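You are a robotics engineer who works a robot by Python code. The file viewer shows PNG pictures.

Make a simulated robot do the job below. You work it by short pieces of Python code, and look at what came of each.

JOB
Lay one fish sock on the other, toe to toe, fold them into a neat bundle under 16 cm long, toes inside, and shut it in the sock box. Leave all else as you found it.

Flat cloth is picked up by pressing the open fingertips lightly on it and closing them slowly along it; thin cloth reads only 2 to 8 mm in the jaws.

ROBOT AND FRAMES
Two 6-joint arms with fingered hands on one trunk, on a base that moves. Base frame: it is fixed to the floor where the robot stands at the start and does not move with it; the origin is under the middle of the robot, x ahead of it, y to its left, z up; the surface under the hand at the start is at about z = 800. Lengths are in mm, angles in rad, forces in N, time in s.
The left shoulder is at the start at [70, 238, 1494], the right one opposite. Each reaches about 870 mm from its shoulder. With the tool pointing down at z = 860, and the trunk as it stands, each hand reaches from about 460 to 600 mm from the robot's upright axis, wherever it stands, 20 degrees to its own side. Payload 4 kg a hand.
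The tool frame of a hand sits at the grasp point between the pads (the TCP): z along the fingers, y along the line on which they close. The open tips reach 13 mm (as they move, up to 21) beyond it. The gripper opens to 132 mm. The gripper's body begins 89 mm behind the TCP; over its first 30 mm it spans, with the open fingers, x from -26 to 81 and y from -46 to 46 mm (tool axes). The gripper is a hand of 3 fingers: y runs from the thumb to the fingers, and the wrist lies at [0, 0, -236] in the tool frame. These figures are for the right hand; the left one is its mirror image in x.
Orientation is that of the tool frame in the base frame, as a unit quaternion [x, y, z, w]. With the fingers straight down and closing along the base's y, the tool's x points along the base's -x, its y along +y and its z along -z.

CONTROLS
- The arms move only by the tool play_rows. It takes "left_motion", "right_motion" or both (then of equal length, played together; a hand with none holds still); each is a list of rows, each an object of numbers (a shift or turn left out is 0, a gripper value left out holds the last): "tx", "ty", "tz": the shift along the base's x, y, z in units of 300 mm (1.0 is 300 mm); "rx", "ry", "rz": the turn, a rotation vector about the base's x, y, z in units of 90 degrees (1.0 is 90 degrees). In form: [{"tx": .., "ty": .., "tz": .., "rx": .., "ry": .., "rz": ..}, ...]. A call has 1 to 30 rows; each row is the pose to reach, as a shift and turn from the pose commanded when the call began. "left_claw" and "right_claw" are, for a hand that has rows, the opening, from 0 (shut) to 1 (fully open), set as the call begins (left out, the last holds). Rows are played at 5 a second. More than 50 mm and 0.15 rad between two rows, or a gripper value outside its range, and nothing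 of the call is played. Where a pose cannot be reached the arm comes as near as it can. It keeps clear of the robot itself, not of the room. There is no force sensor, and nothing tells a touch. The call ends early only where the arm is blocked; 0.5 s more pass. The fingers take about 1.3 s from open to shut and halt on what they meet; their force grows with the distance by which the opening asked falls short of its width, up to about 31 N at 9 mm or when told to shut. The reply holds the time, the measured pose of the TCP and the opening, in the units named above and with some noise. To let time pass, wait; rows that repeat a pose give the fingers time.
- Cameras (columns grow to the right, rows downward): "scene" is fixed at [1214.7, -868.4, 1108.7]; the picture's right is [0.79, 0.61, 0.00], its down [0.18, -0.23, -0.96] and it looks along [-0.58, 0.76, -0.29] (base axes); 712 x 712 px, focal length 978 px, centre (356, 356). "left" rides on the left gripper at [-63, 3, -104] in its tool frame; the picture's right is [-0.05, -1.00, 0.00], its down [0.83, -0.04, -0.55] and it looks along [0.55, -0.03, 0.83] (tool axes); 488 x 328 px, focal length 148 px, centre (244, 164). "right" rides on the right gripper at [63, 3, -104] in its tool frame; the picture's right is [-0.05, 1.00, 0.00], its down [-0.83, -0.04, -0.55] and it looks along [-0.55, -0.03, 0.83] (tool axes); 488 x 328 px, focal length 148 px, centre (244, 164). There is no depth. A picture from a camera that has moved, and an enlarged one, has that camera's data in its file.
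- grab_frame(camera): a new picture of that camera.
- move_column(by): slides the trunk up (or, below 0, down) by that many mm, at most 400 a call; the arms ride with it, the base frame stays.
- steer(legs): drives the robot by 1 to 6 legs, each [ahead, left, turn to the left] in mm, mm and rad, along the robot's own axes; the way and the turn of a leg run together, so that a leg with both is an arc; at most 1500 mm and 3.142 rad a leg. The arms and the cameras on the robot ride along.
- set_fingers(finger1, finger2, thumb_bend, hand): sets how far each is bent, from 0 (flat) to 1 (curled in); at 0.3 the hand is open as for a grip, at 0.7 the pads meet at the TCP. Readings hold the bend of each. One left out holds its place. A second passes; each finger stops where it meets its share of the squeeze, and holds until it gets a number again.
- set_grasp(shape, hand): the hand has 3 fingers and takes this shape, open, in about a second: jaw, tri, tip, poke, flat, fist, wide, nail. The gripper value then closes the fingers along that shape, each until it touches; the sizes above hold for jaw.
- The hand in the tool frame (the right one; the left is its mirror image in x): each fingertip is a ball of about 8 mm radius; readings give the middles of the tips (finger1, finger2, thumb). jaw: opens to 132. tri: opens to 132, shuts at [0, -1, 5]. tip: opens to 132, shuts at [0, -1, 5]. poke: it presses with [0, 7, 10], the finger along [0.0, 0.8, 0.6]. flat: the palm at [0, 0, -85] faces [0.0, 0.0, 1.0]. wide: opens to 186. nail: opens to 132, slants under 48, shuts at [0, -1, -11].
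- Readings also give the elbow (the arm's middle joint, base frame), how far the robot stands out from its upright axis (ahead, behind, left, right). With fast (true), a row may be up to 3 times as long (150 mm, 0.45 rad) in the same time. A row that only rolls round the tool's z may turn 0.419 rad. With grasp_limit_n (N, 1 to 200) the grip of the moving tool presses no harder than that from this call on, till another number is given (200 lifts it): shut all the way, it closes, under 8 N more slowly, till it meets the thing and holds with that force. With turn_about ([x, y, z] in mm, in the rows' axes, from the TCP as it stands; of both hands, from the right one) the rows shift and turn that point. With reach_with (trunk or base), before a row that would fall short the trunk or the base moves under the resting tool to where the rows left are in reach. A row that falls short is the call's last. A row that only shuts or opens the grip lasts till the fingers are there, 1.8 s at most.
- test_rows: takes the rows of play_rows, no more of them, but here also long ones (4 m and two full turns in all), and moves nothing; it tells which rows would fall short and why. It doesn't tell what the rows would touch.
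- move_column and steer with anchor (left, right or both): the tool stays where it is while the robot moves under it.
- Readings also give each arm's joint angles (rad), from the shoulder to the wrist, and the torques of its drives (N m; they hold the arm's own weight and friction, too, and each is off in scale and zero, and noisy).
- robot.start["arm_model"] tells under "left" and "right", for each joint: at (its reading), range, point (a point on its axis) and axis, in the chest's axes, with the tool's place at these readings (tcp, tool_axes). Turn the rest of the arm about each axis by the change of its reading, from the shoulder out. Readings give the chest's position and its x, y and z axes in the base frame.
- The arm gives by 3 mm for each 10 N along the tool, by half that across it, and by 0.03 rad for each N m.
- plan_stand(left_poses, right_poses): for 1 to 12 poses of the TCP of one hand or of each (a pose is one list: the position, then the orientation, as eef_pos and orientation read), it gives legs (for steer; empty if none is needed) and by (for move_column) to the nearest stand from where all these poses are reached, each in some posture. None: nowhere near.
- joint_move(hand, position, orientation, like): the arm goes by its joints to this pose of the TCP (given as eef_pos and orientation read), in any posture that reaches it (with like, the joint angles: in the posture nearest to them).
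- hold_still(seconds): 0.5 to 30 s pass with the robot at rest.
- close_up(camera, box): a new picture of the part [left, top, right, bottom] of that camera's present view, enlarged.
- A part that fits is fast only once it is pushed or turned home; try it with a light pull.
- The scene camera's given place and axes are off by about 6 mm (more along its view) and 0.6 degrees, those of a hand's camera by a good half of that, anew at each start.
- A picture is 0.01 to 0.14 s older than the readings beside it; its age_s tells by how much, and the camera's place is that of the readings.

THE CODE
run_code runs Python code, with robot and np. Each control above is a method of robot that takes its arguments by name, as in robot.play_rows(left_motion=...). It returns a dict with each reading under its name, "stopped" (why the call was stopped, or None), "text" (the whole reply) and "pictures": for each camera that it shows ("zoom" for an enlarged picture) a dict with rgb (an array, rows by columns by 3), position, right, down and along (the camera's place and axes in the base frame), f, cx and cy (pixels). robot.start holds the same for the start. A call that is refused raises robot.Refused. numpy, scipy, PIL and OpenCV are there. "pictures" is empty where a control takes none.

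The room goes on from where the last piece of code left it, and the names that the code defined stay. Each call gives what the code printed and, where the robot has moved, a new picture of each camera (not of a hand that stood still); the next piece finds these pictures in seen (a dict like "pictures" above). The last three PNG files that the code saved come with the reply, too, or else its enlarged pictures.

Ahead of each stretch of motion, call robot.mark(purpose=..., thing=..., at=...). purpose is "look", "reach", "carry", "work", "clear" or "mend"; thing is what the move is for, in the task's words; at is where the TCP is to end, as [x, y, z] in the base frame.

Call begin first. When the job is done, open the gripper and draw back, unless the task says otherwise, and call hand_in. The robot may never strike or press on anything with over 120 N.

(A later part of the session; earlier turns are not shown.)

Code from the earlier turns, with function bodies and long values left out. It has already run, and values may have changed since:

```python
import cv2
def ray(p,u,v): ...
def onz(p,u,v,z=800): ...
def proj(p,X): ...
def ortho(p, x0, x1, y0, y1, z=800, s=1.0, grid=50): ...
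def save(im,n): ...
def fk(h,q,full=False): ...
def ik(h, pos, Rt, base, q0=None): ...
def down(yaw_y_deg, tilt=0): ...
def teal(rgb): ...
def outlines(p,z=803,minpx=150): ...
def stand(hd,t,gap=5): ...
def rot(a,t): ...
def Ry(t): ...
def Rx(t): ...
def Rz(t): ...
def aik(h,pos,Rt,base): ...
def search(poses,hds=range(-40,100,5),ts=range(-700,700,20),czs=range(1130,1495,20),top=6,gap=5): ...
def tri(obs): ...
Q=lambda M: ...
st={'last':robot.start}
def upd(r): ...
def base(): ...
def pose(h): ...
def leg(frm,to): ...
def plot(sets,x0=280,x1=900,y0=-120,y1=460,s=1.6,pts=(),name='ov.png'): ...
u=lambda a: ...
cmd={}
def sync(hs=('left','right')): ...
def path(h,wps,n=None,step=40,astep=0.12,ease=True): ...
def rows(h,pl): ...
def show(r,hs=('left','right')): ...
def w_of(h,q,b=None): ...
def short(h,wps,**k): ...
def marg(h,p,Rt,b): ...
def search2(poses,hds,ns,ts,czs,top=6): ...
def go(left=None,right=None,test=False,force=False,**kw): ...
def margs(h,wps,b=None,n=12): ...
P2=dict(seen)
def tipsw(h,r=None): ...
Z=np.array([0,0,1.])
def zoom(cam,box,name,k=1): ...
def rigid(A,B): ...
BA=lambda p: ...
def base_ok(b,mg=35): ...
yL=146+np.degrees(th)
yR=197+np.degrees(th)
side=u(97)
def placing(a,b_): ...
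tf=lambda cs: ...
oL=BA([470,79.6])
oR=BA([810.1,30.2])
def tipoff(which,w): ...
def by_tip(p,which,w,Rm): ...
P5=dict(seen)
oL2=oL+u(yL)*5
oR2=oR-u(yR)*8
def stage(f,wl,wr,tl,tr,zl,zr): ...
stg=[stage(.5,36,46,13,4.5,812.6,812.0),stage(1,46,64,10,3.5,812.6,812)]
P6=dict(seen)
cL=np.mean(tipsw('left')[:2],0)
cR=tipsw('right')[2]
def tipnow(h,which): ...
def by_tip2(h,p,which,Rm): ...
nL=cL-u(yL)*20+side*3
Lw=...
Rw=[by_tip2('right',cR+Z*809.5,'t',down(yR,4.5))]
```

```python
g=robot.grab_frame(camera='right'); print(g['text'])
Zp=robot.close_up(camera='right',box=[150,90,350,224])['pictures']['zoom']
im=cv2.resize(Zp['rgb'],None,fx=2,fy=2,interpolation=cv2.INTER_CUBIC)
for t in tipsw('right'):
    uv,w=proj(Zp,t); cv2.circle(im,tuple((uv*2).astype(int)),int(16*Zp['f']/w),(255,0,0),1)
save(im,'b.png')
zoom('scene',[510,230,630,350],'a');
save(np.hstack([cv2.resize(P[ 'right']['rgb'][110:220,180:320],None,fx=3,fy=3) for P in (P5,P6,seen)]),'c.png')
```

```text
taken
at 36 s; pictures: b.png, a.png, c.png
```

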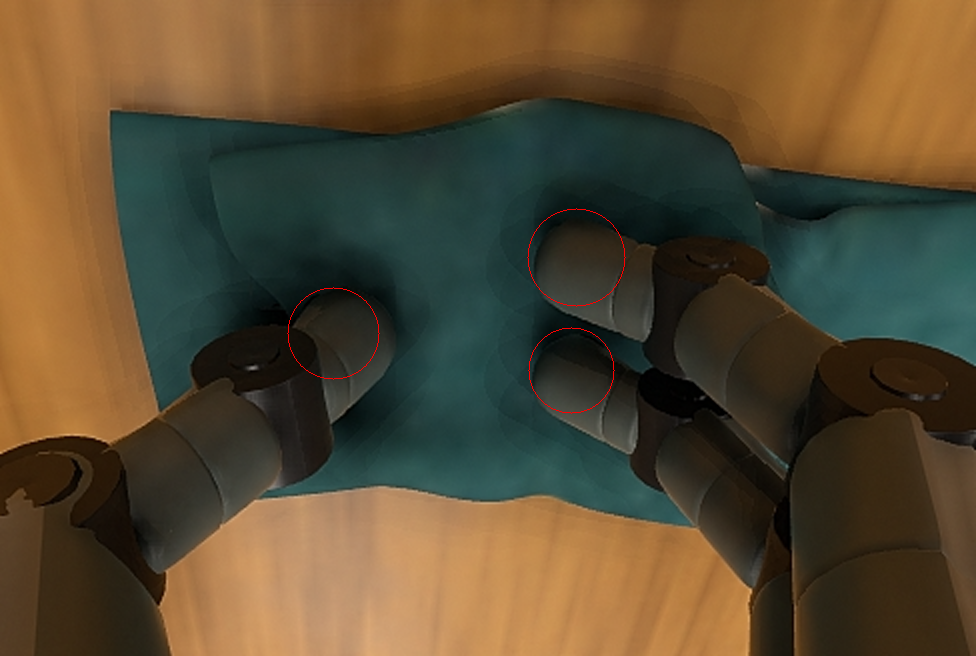

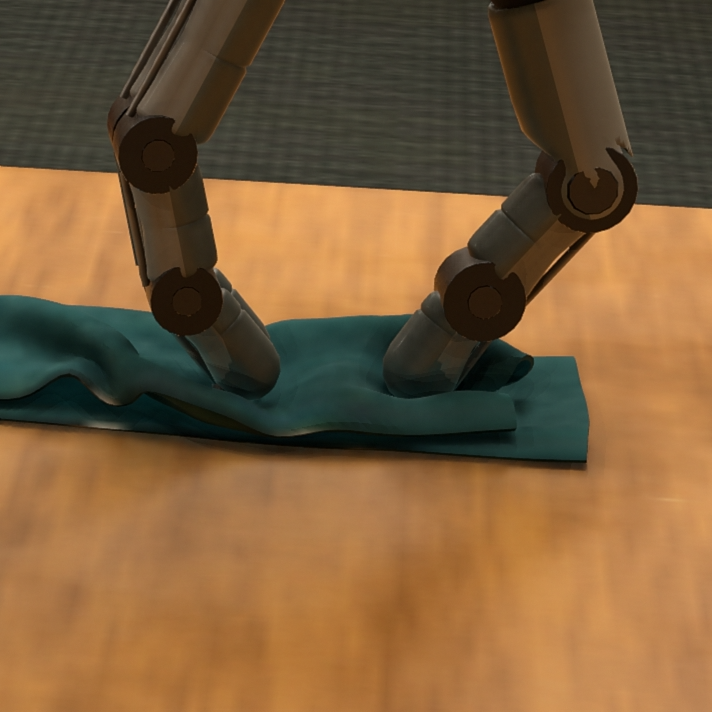

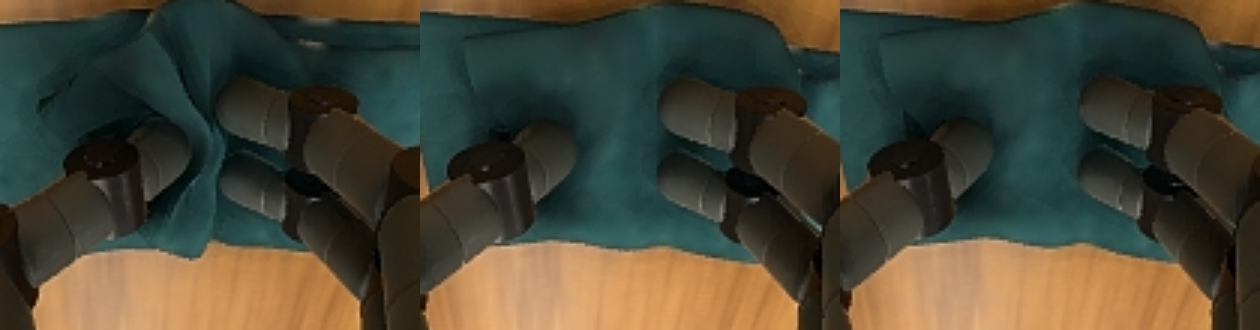

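```python
for cam,box,nm in (('left',[165,105,255,180],'a'),('right',[390,180,470,245],'b'),('scene',[355,225,440,310],'c')):
    Zp=robot.close_up(camera=cam,box=box)['pictures']['zoom']
    im=Zp['rgb'].astype(float); g=im[...,1]
    im=np.clip((im-20)*2.0,0,255).astype('u1')
    k=2 if cam!='scene' else 1
    im=cv2.resize(im,None,fx=k,fy=k,interpolation=cv2.INTER_CUBIC)
    for t in tipsw('left')[:2]:
        uv,w=proj(Zp,t-Z*8); cv2.circle(im,tuple((uv*k).astype(int)),5,(255,0,0),1)
    save(im,nm+'.png')
```

```text
at 36 s; pictures: a.png, b.png, c.png
```

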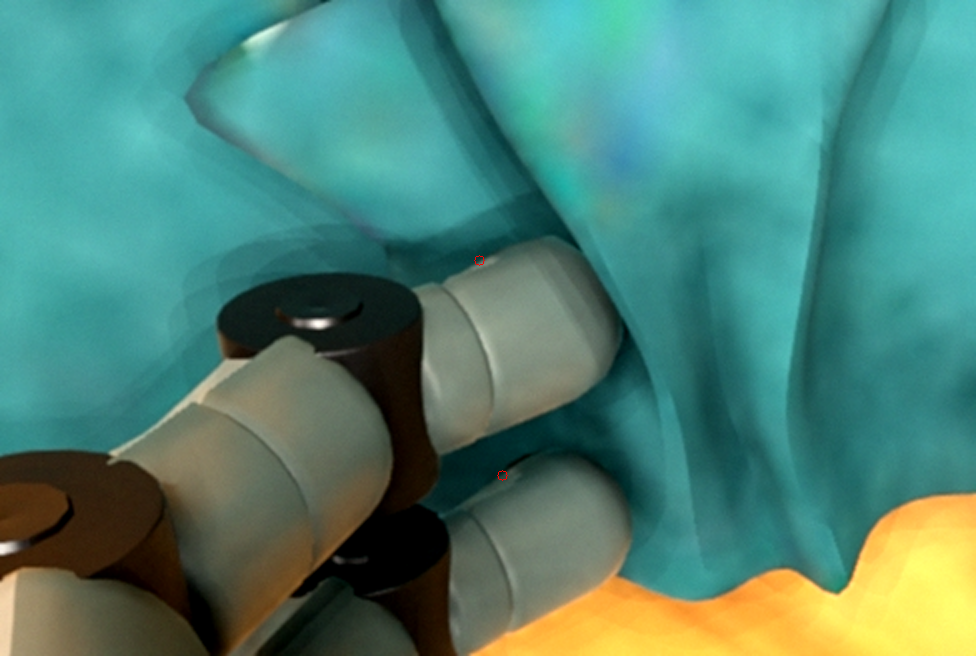

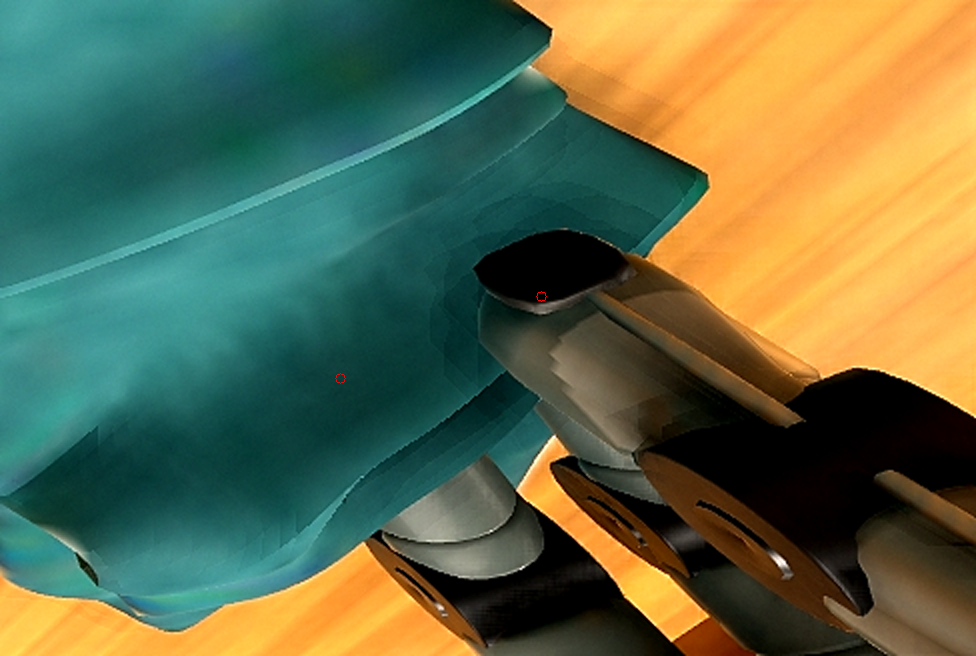

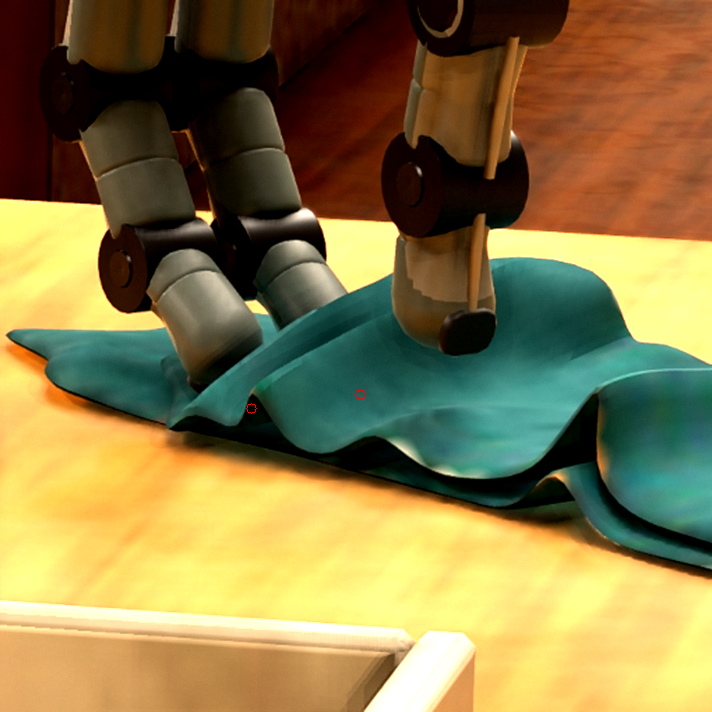

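```python
cL=np.mean(tipsw('left')[:2],0); cL[2]=0; eL=np.array([338,318,0.])
robot.mark(purpose='mend',thing='upper fish sock, draw the pleat out of its toe',at=[364,309,824])
Lw=[by_tip2('left',cL+(eL-cL)*.55+Z*812.5,'f',down(yL,-17))]
r=go(Lw,n=4,ease=False)
zoom('scene',[345,215,465,335],'a',1);zoom('left',[110,70,350,231],'c',2);
```

```text
left [378.2 301.4 825.8] err [-2.4 -0.7  0.3] w 36.2 tips(tool) [[-12.1, 26.1, 4.6], [12.1, 26.1, 5.4], [0.0, -27.1, 4.5]] tip z [813.8 813.  829.4] tq [10.72, -0.9, 0.15, 4.86, 0.31, -0.02, 0.02]
t 37.3 base [372.6, -231.1, 1.287, 1292.3]
at 37 s; pictures: scene, left, a.png, c.png
```

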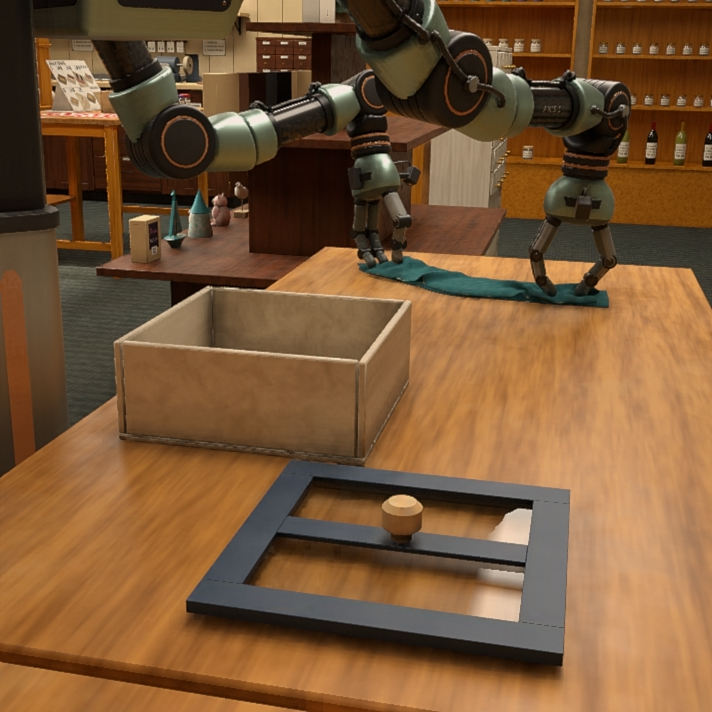

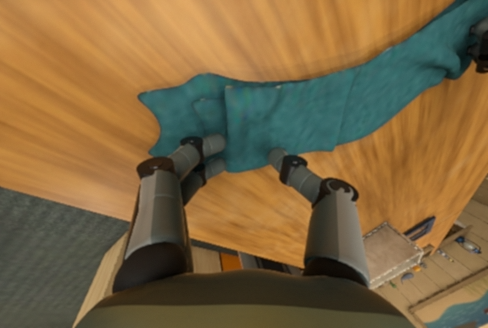

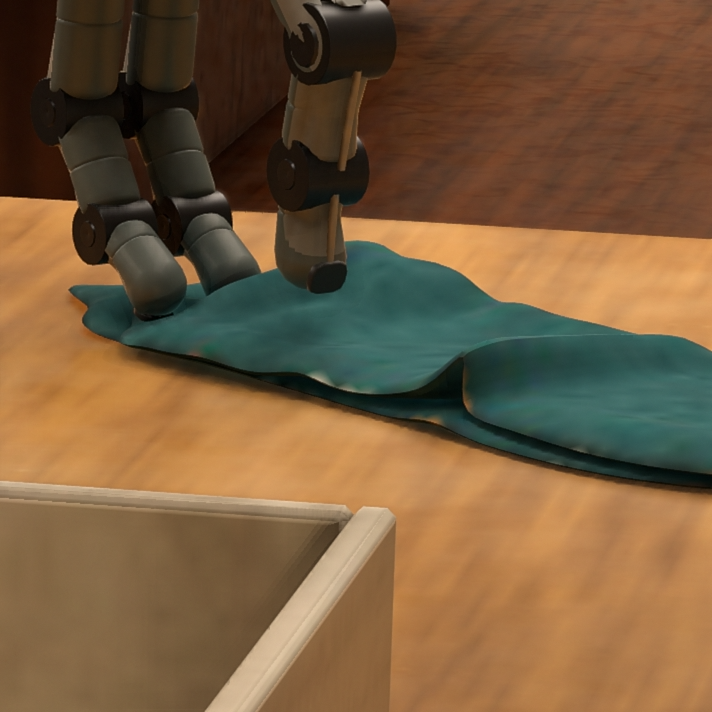

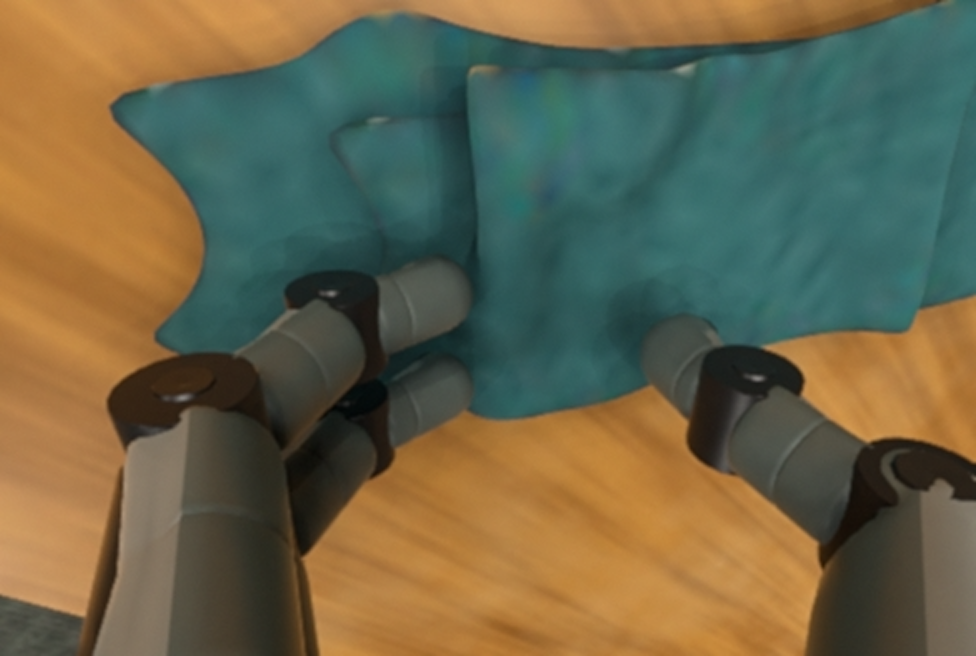

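```python
Zp=robot.close_up(camera='left',box=[110,70,350,231])['pictures']['zoom']
f2=lambda u_,v_,z:onz(Zp,u_/2,v_/2,z)
lo=[f2(112,108,803),f2(205,250,803)]; up=[f2(332,138,807),f2(385,240,807)]
print(lo,up,np.array(lo)-np.array(up),tipsw('left'))
d=(np.array(lo)-np.array(up)).mean(0); d[2]=0
cL=np.mean(tipsw('left')[:2],0); cL[2]=0
Lw=[by_tip2('left',cL+d*.85+Z*812.5,'f',down(yL,-15))]
print(margs('left',Lw,n=4))
r=go(Lw,n=5,ease=False)
zoom('scene',[345,180,635,380],'a',1);zoom('left',[130,70,370,231],'c',2);
```

```text
[array([328.3, 364.3, 803. ]), array([327.6, 338.2, 803. ])] [array([358.7, 349.3, 807. ]), array([359.4, 328.8, 807. ])] [[-30.4  15.   -4. ]
 [-31.8   9.5  -4. ]] [array([359.8, 320.6, 813.8]), array([352.2, 297.6, 813. ]), array([403.9, 292.5, 829.4])]
[np.float64(0.18), np.float64(0.18), np.float64(0.18), np.float64(0.18)]
left [351.4 311.1 823.6] err [-0.8 -0.6 -0.5] w 36.2 tips(tool) [[-12.1, 26.1, 4.6], [12.1, 26.1, 5.4], [0.0, -27.1, 4.5]] tip z [812.3 811.5 826.4] tq [11.85, -0.13, 0.22, 4.61, 0.31, 0.18, -0.02]
t 38.8 base [372.6, -231.1, 1.287, 1292.3]
at 39 s; pictures: scene, left, a.png, c.png
```

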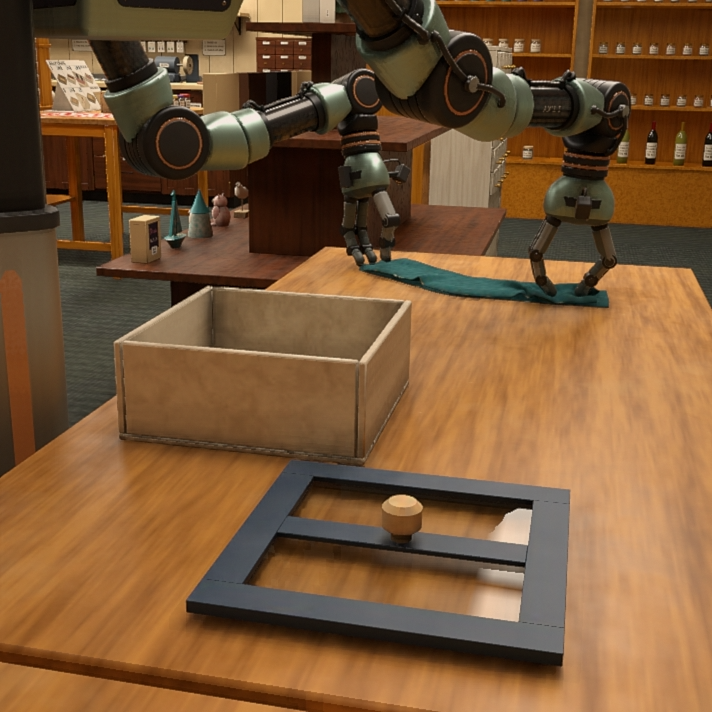

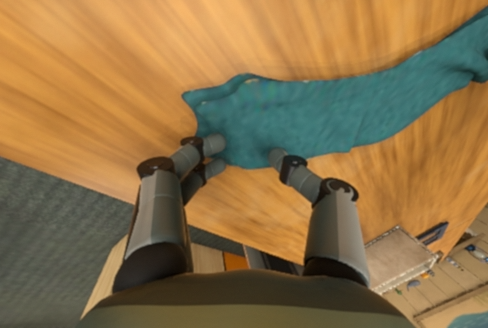

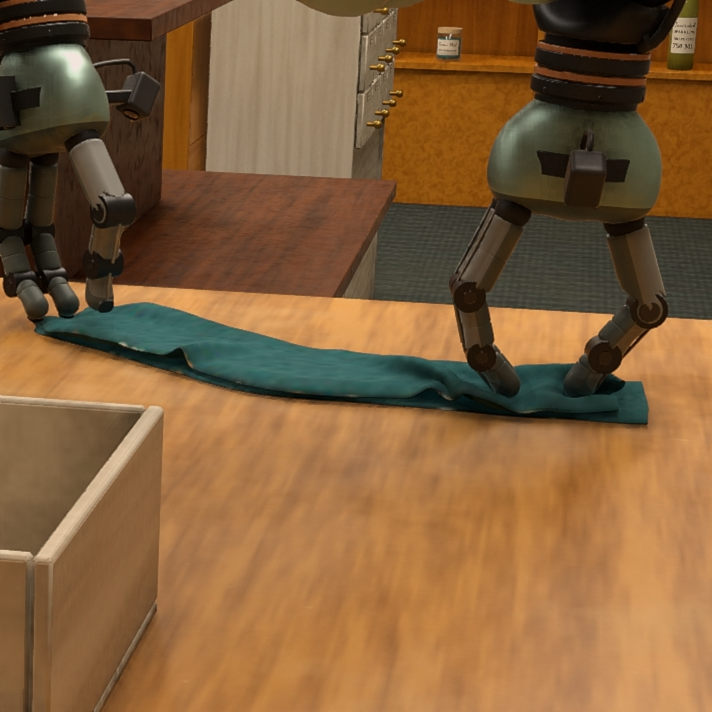

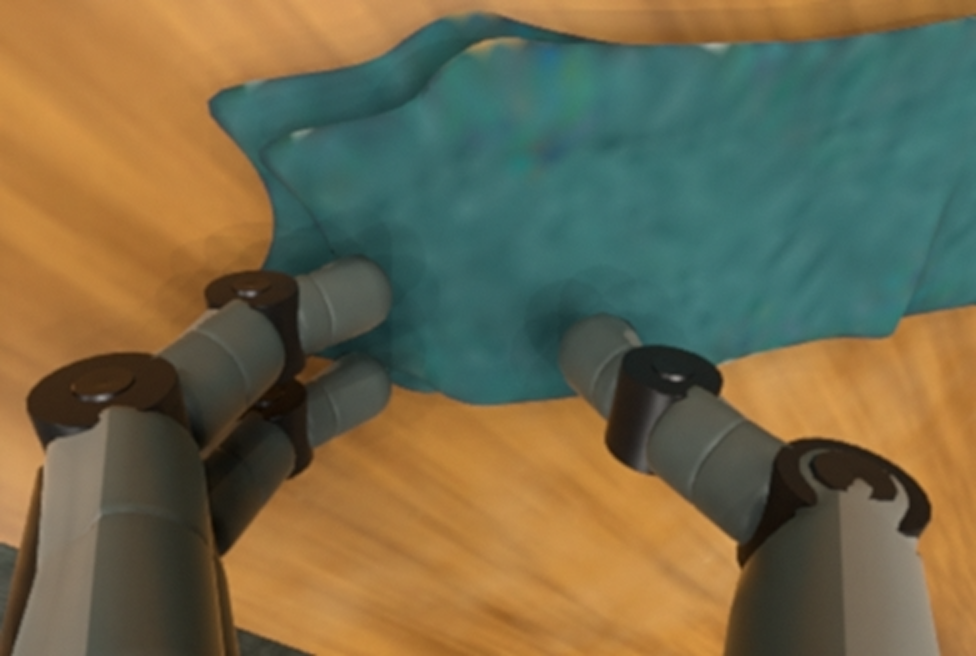

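```python
P7=dict(seen); P7['right']=robot.grab_frame(camera='right')['pictures']['right']
plot([(outlines(P7['left'],804),(255,0,0)),(outlines(P7['right'],804),(0,0,255))],x0=280,x1=760,y0=180,y1=450,s=2.2,pts=tipsw('left')+tipsw('right'))
save(ortho(P7['left'],280,700,180,450,z=806,s=2.2),'a.png')
b=base()
for tl in (0,2,4): print(tl,round(marg('left',[364,309,817],down(165,-tl),b),3),round(marg('left',[385,303,817],down(165,-tl-5),b),3))
ps=[('left',[385,303,830],down(165,-8)),('left',[460,295,935],down(170,0)),('left',[550,295,840],down(180,5)),('left',[675,340,817],down(200)),('left',[600,310,940],down(190)),('left',[470,295,850],down(180)),('left',[500,295,815],down(90))]
search2(ps,range(15,70,5),range(60,260,20),range(-340,0,20),range(1250,1495,30),top=10);
```

```text
0 -0.075 -0.081
2 -0.034 -0.04
4 0.008 0.002
   0.12 (30, 240, -340, 1400, array([ 361., -207.]))
   0.092 (35, 240, -300, 1400, array([ 344., -170.]))
   0.082 (25, 220, -320, 1430, array([ 335., -197.]))
   0.039 (40, 240, -340, 1370, array([ 361., -207.]))
   0.033 (20, 140, -300, 1370, array([ 254., -213.]))
   -0.017 (45, 240, -340, 1370, array([ 361., -207.]))
   -0.026 (15, 240, -100, 1460, array([260.,  11.]))
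   -0.11 (50, 240, -340, 1340, array([ 361., -207.]))
   -0.294 (55, 240, -340, 1280, array([ 361., -207.]))
at 39 s; pictures: ov.png, a.png
```

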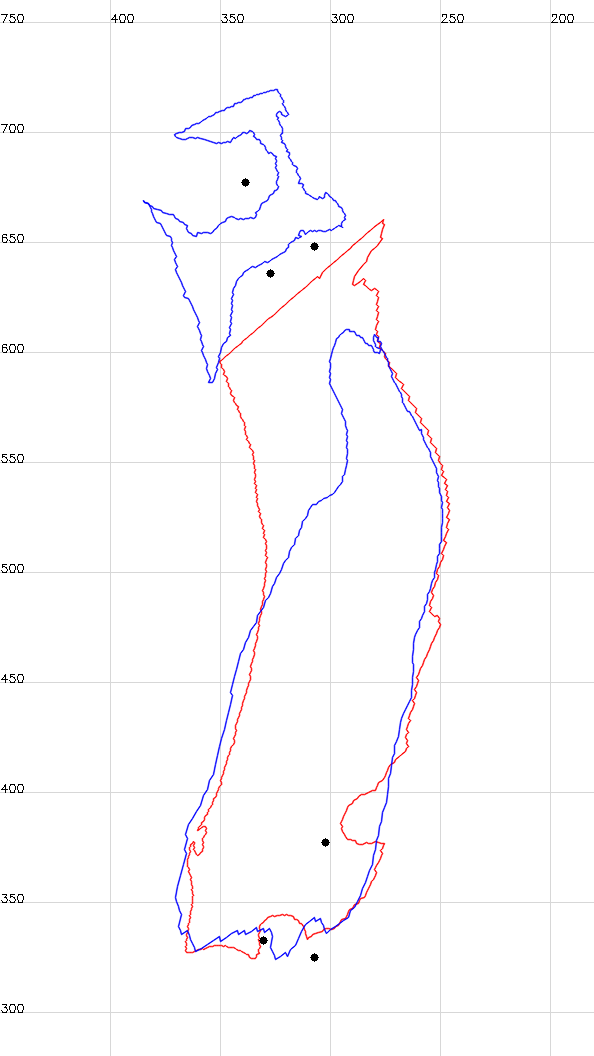

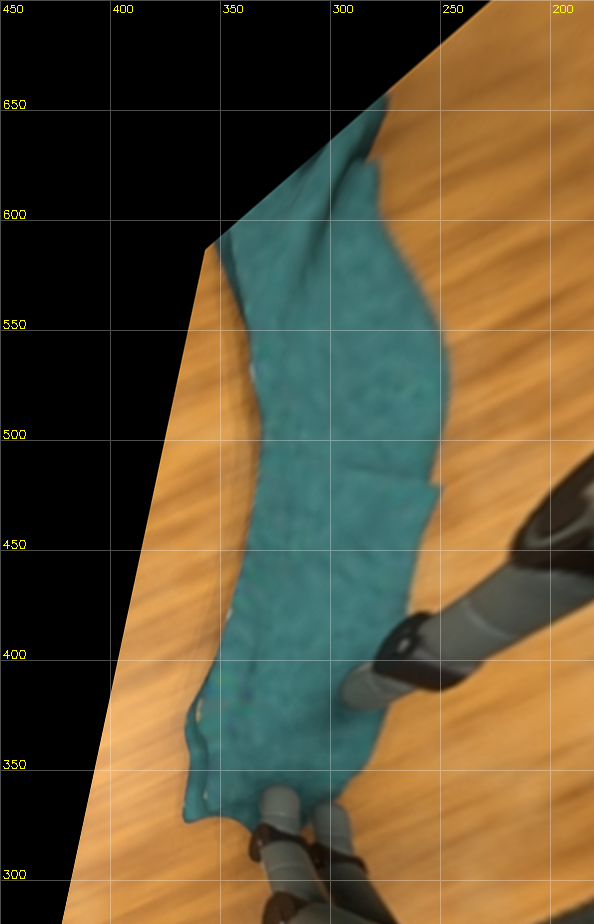

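```python
b=base(); S3=[352,-205,np.radians(30)]
pl,Rl=pose('left')
for cz,z,Rm in ((1400,pl[2]+108,Rl),(1400,860,down(165,-8))):
    print([round(marg('left',[pl[0],pl[1],z],Rm,list(np.array(b[:3])*(1-f)+np.array(S3)*f)+[cz]),2) for f in np.linspace(0,1,8)])
for cz in (1370,1400,1430):
    print(cz,[round(marg(h,p,Rm,S3+[cz]),2) for h,p,Rm in ps+[('left',[366,312,817],down(165)),('left',[366,312,860],down(165))]])
print([np.round(aik(h,p,Rm,S3+[1400])[0],2).tolist() for h,p,Rm in ps])
```

```text
[np.float64(0.18), np.float64(0.19), np.float64(0.24), np.float64(0.35), np.float64(0.45), np.float64(0.47), -1, -1]
[np.float64(0.18), np.float64(0.3), np.float64(0.34), np.float64(0.37), np.float64(0.4), np.float64(0.42), np.float64(0.44), np.float64(0.29)]
1370 [np.float64(0.36), np.float64(0.16), np.float64(0.23), np.float64(0.11), np.float64(0.03), np.float64(0.22), np.float64(0.39), np.float64(0.4), np.float64(0.21)]
1400 [np.float64(0.42), np.float64(0.24), np.float64(0.32), np.float64(0.11), np.float64(0.12), np.float64(0.28), np.float64(0.36), np.float64(0.41), np.float64(0.35)]
1430 [np.float64(0.39), np.float64(0.32), np.float64(0.29), np.float64(0.05), np.float64(0.2), np.float64(0.33), np.float64(0.32), np.float64(0.37), np.float64(0.42)]
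[[-0.58, 0.87, 0.0, 1.81, 0.86, -1.05, 2.52], [-0.26, 0.76, 0.0, 2.04, 0.73, -1.65, 2.76], [0.08, 0.24, 0.0, 1.53, 0.19, -1.68, 2.6], [0.51, 0.13, 0.0, 0.88, 0.12, -1.39, 2.88], [0.22, 0.27, 0.0, 1.68, 0.28, -1.89, 2.82], [-0.21, 0.51, 0.0, 1.79, 0.49, -1.55, 2.72], [-0.11, 0.37, 0.0, 1.62, 0.37, -1.51, 1.06]]
at 39 s; pictures: none, as the robot has not moved
```

```python
robot.mark(purpose='reach',thing='toes of both fish socks',at=[366,312,817])
p0,R0=cmd['left']
r=go([(p0+Z*14,R0),([366,312,858],down(165,-8))],step=14,astep=.06,left_claw=42/132)
r=upd(robot.move_column(by=108,anchor='left')); sync(); show(r)
if not r['stopped']:
    r=upd(robot.steer(legs=[leg(base(),S3)],anchor='left')); sync(); show(r); print(r['text'][:150])
zoom('scene',[345,180,635,380],'a',1);
```

```text
left [365.7 311.2 858.6] err [-0.3 -0.8  0.6] w 42.0 tips(tool) [[-12.1, 29.5, 4.6], [11.9, 29.3, 5.3], [0.5, -30.6, 4.2]] tip z [849.9 849.1 858.8] tq [12.0, -2.03, 0.2, 4.38, 0.03, -0.02, -0.01]
t 39.9 base [372.6, -231.1, 1.287, 1292.8]
left [365.2 312.1 857.8] err [0. 0. 0.] w 42.0 tips(tool) [[-12.1, 29.5, 4.6], [11.9, 29.3, 5.3], [0.5, -30.6, 4.2]] tip z [849.1 848.3 858. ] tq [11.29, -1.19, 0.24, 4.65, 0.19, 0.12, 0.0]
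right [660.  327.5 922.1] err [0. 0. 0.] w 45.8 tips(tool) [[12.1, 31.6, 5.0], [-11.6, 31.4, 5.1], [0.6, -31.9, 4.1]] tip z [919.6 919.6 915.5] tq [15.75, -2.27, 0.24, 5.3, 0.12, -0.01, 0.0]
t 41.9 base [372.6, -231.1, 1.287, 1399.9]
left [361.5 310.5 858.8] err [0. 0. 0.] w 42.0 tips(tool) [[-12.1, 29.5, 4.6], [11.9, 29.3, 5.3], [0.5, -30.6, 4.2]] tip z [850.2 849.5 858.9] tq [1.44, 6.6, 0.09, 2.17, 0.16, 0.16, 0.01]
right [941.7   5.2 922.9] err [0. 0. 0.] w 45.8 tips(tool) [[12.1, 31.6, 5.0], [-11.6, 31.4, 5.1], [0.6, -31.9, 4.1]] tip z [920.3 920.2 916.4] tq [15.97, -2.68, 0.24, 5.98, 0.05, -0.11, 0.05]
t 48.3 base [351.8, -206.1, 0.534, 1400.2]
time: 48.3
left_eef_pos: [361.5, 310.5, 858.8]
left_orientation: [-0.61, 0.789, -0.055, 0.042]
left_gripper_width: 42.0
left_shape: jaw
left_bend: [0.
at 48 s; pictures: scene, right, left, a.png
```

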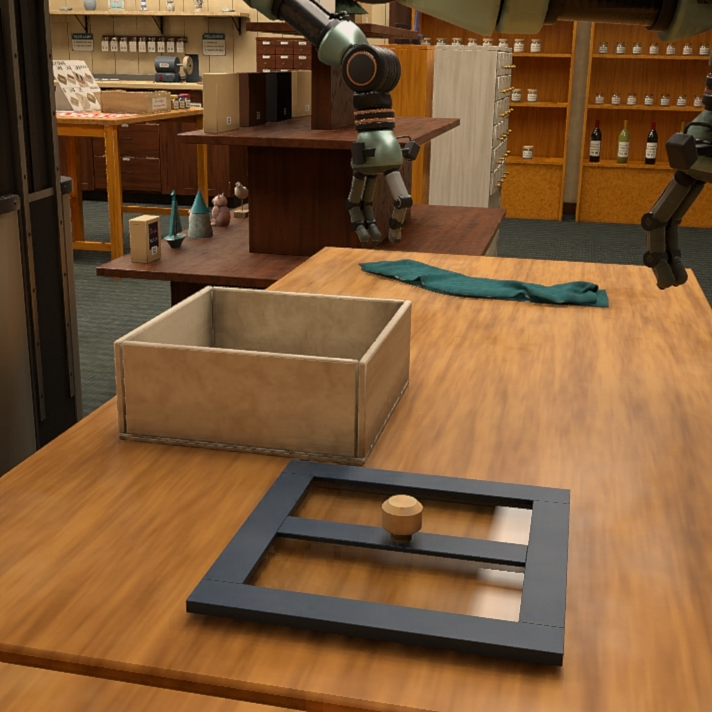

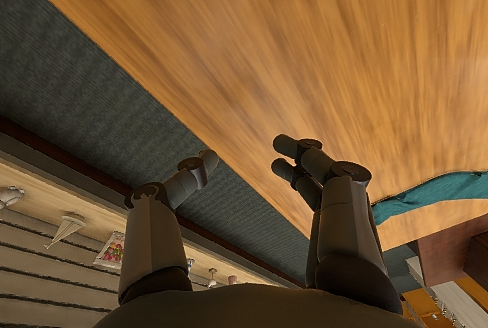

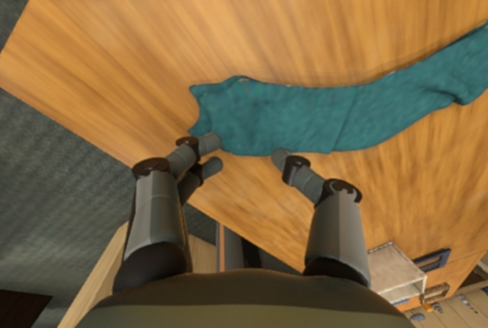

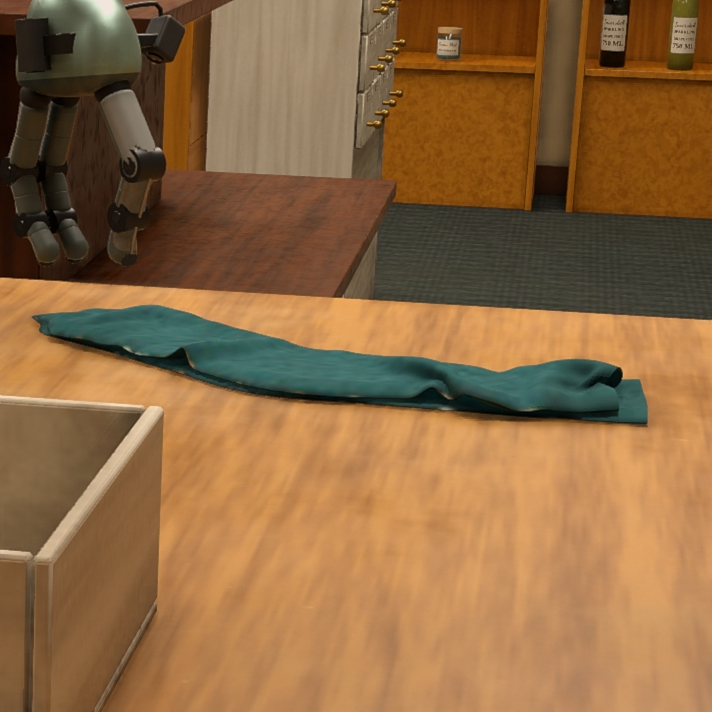

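```python
P8=dict(seen)
Zp=robot.close_up(camera='left',box=[170,50,350,171])['pictures']['zoom']
def omark(p,x0,x1,y0,y1,z,s,pts,name,grid=25):
    im=ortho(p,x0,x1,y0,y1,z=z,s=s,grid=grid)
    for q in pts: cv2.circle(im,(int((y1-q[1])*s),int((x1-q[0])*s)),int(3*s),(255,0,0),1)
    save(im,name+'.png')
gT=np.array([374,316,0.]); yT=166
Rm=down(yT); tt=[gT+Rm@t for t in st['last']['left_fingertips']]
omark(Zp,290,480,240,400,805,4.5,tt,'a')
omark(P8['left'],280,720,200,420,806,2.2,tt,'b',50)
zoom('scene',[510,240,630,360],'c');
```

```text
at 48 s; pictures: a.png, b.png, c.png
```

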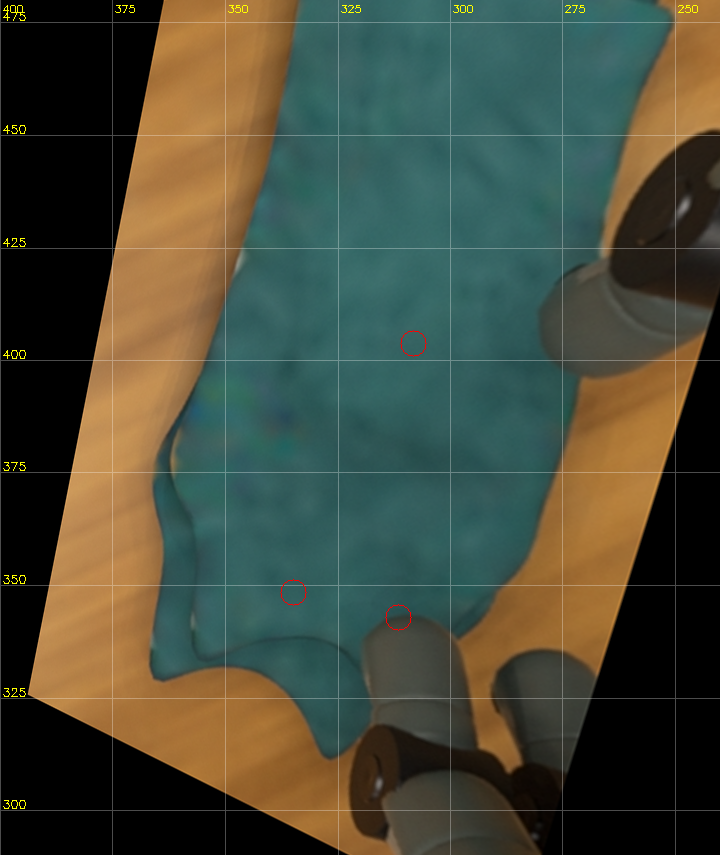

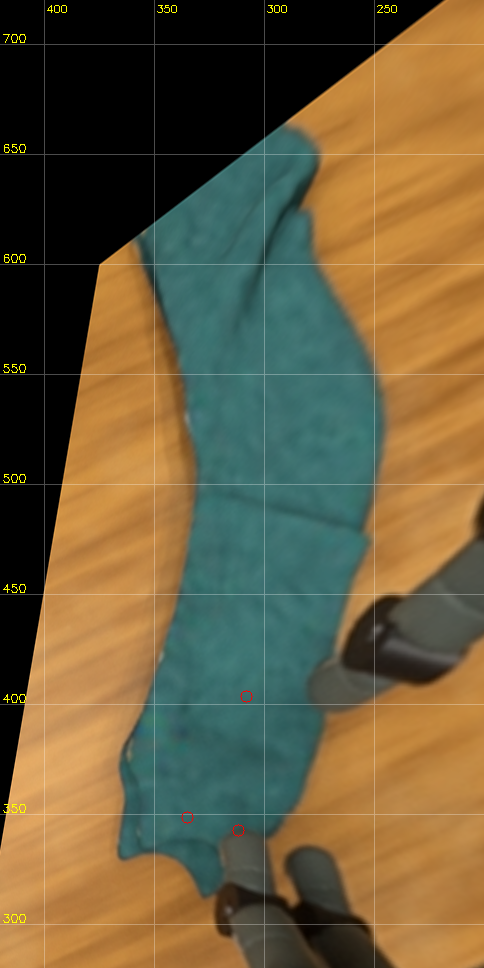

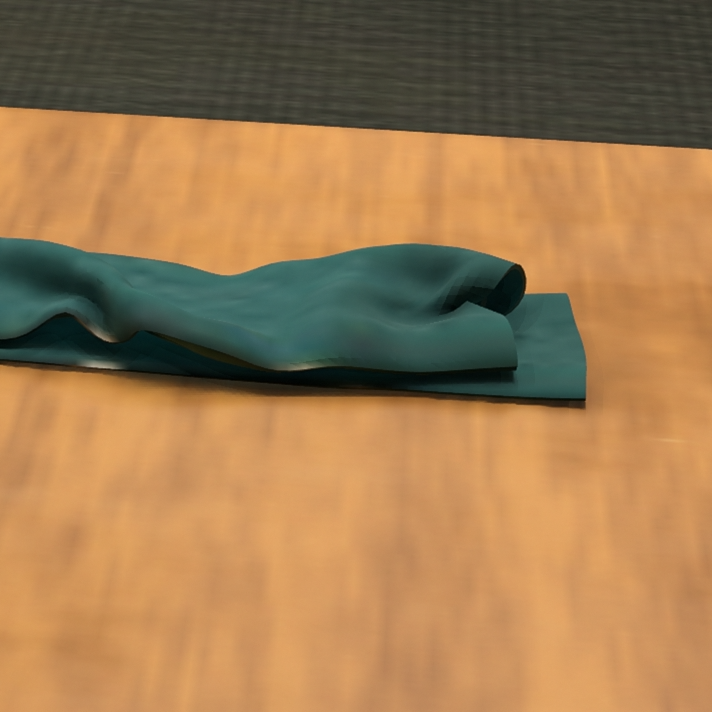

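```python
gT=np.array([372,317,0.]); yT=166
robot.mark(purpose='reach',thing='toes of both fish socks',at=[372,317,815])
r=go([(gT+Z*828,down(yT,-1)),(gT+Z*814.5,down(yT,0))],step=10,astep=.05)
r=go([(gT+Z*813.2-u(yT)*10,down(yT,0))],n=4,ease=False,left_claw=21/132,grasp_limit_n=6)
zoom('scene',[345,205,465,325],'a',1);zoom('left',[150,80,350,214],'c',2);
```

```text
left [371.5 318.1 817. ] err [-0.5  1.1  2.5] w 43.0 tips(tool) [[-12.1, 29.5, 4.6], [11.9, 29.3, 5.3], [0.5, -30.6, 4.2]] tip z [812.4 811.7 812.8] tq [1.26, 4.82, 0.1, 2.45, 0.15, 0.2, 0.04]
t 50.0 base [351.8, -206.2, 0.534, 1400.2]
left [381.9 316.1 816.4] err [0.2 1.5 3.2] w 22.8 tips(tool) [[-11.2, 17.4, 4.3], [11.9, 16.9, 4.8], [-0.8, -15.8, 1.9]] tip z [812.1 811.6 814.5] tq [1.58, 4.87, 0.25, 2.25, 0.14, 0.5, 0.0]
t 51.3 base [351.8, -206.2, 0.534, 1400.1]
at 51 s; pictures: scene, left, a.png, c.png
```

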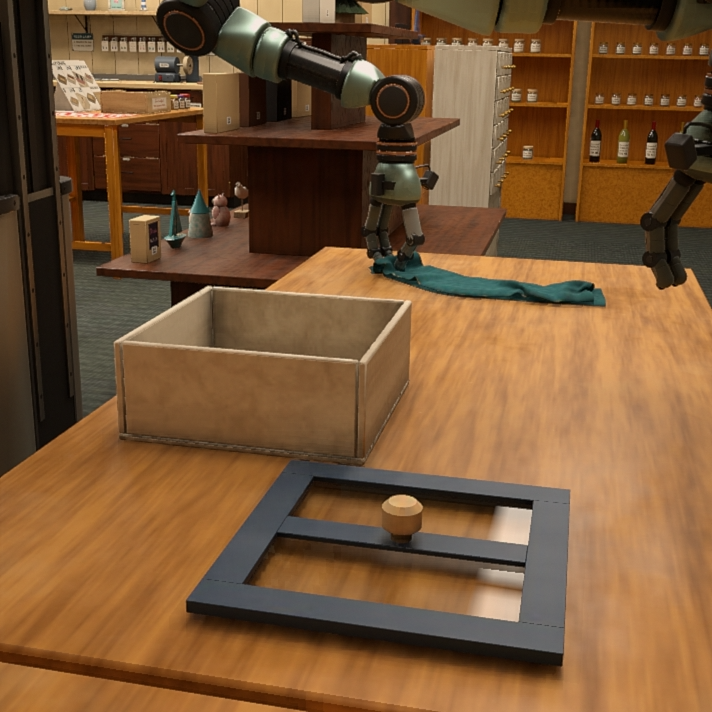

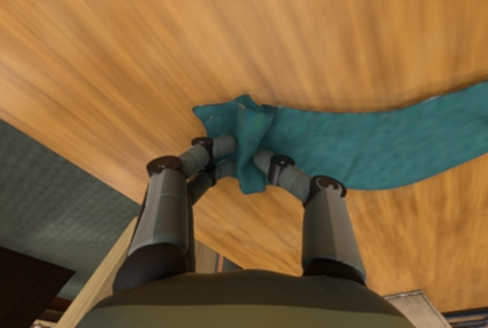

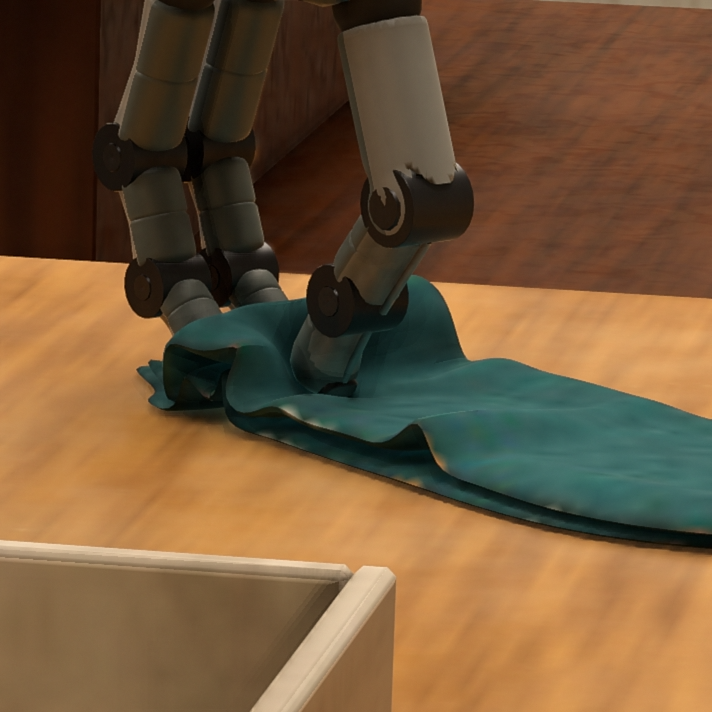

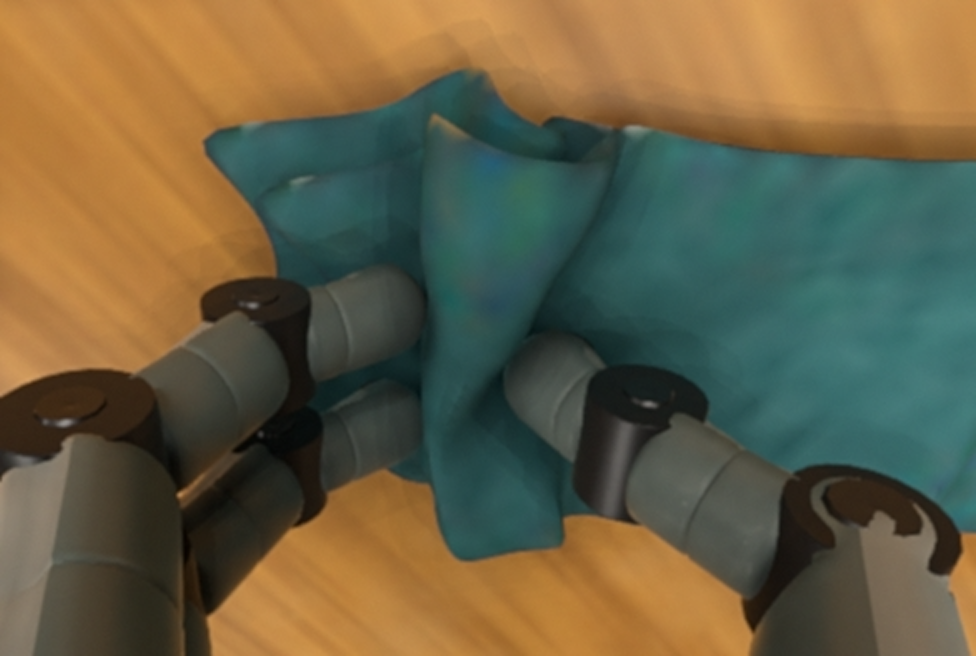

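```python
r=go([(gT+Z*813.5-u(yT)*15,down(yT,0))],n=4,ease=False,left_claw=0,grasp_limit_n=7)
p0=cmd['left'][0]
robot.mark(purpose='work',thing='both fish socks, fold the toes over',at=[546,299,838])
W1=[(p0+[3,-1,10],down(yT,0)),([408,309,848],down(168,3)),([440,302,878],down(172,7)),([470,297,890],down(176,11))]
W2=[([503,296,880],down(180,15)),([532,298,856],down(184,20)),([546,299,840],down(185,22))]
print(margs('left',W1+W2))
r=go(W1,step=16,astep=.06,left_claw=0,grasp_limit_n=15)
zoom('scene',[370,160,570,360],'a',1);zoom('left',[130,60,370,221],'c',2);
```

```text
left [387.2 317.2 815.5] err [0.6 3.8 2. ] w 13.5 tips(tool) [[-11.8, 11.5, 4.2], [12.0, 11.8, 2.6], [0.5, -9.9, 1.8]] tip z [811.3 812.8 813.7] tq [1.13, 4.86, 0.08, 2.9, 0.17, 0.43, 0.04]
t 52.7 base [351.8, -206.2, 0.534, 1400.1]
[np.float64(0.41), np.float64(0.42), np.float64(0.43), np.float64(0.4), np.float64(0.3), np.float64(0.19), np.float64(0.11), np.float64(0.08), np.float64(0.08), np.float64(0.1), np.float64(0.12), np.float64(0.16)]
left [470.4 298.7 889.9] err [ 0.4  1.7 -0.1] w 7.3 tips(tool) [[-11.9, 10.1, 4.0], [11.7, 9.4, 3.8], [0.2, -8.7, 1.7]] tip z [887.9 888.  886.6] tq [6.41, 3.73, 0.4, 4.09, -0.26, -0.19, -0.01]
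t 55.7 base [351.8, -206.2, 0.534, 1399.8]
at 56 s; pictures: scene, left, a.png, c.png
```

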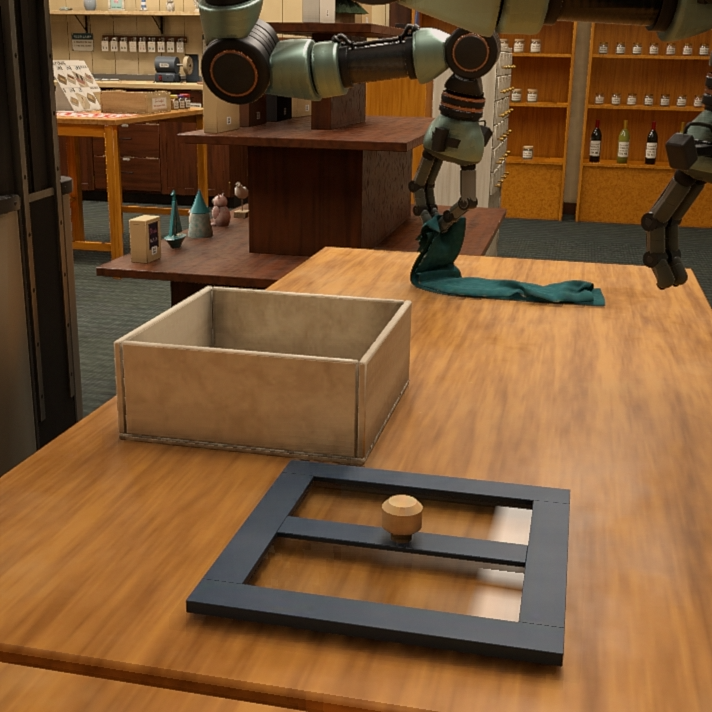

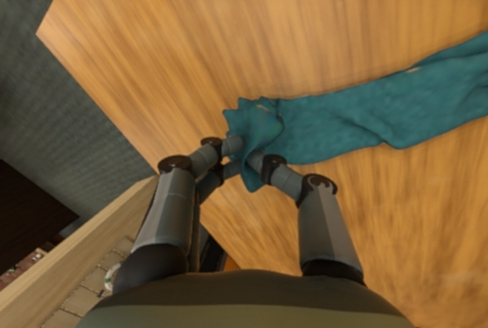

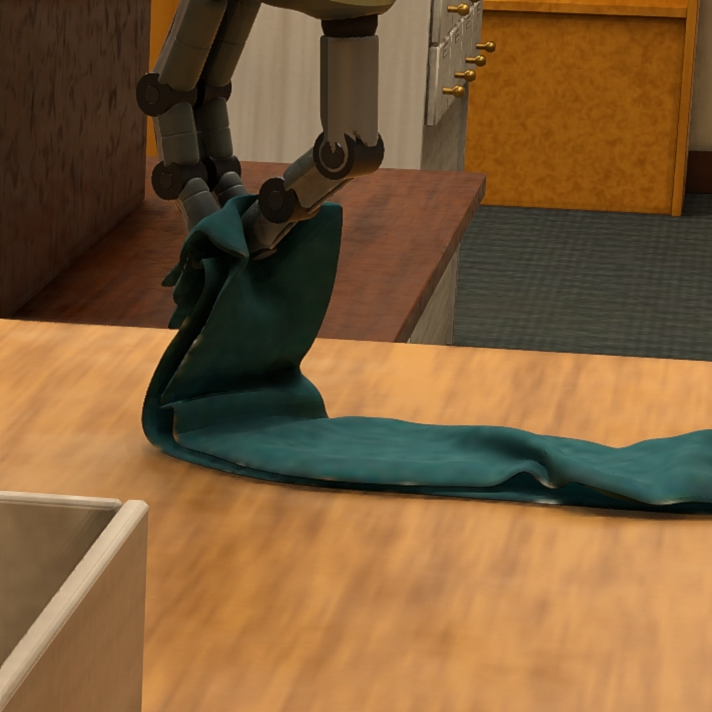

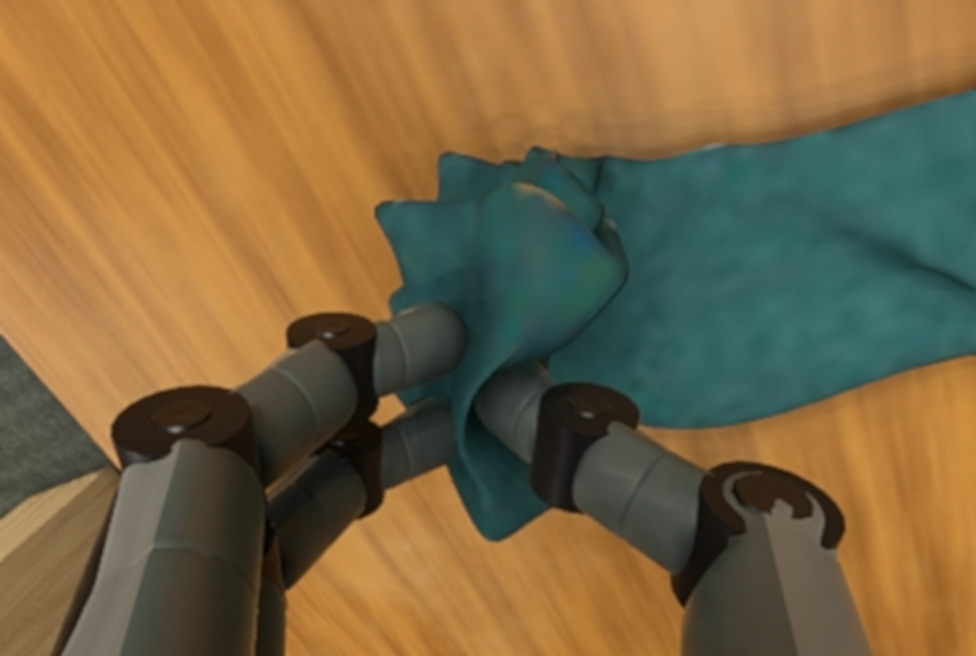

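```python
r=go(W2,step=16,astep=.06)
P9=robot.grab_frame(camera='left')['pictures']['left']
zoom('scene',[400,180,580,360],'a',1);zoom('left',[130,60,370,221],'c',2);
omark(P9,400,740,200,420,806,3,tipsw('left'),'b',50)
```

```text
left [547.5 300.1 839.6] err [ 1.5  1.1 -0.4] w 7.3 tips(tool) [[-11.9, 10.1, 4.0], [11.7, 9.4, 3.8], [0.2, -8.7, 1.7]] tip z [839.6 839.6 834.8] tq [10.69, 2.0, 0.09, 4.47, -0.23, -0.2, -0.01]
t 58.0 base [351.8, -206.2, 0.534, 1399.8]
at 58 s; pictures: scene, left, a.png, c.png, b.png
```

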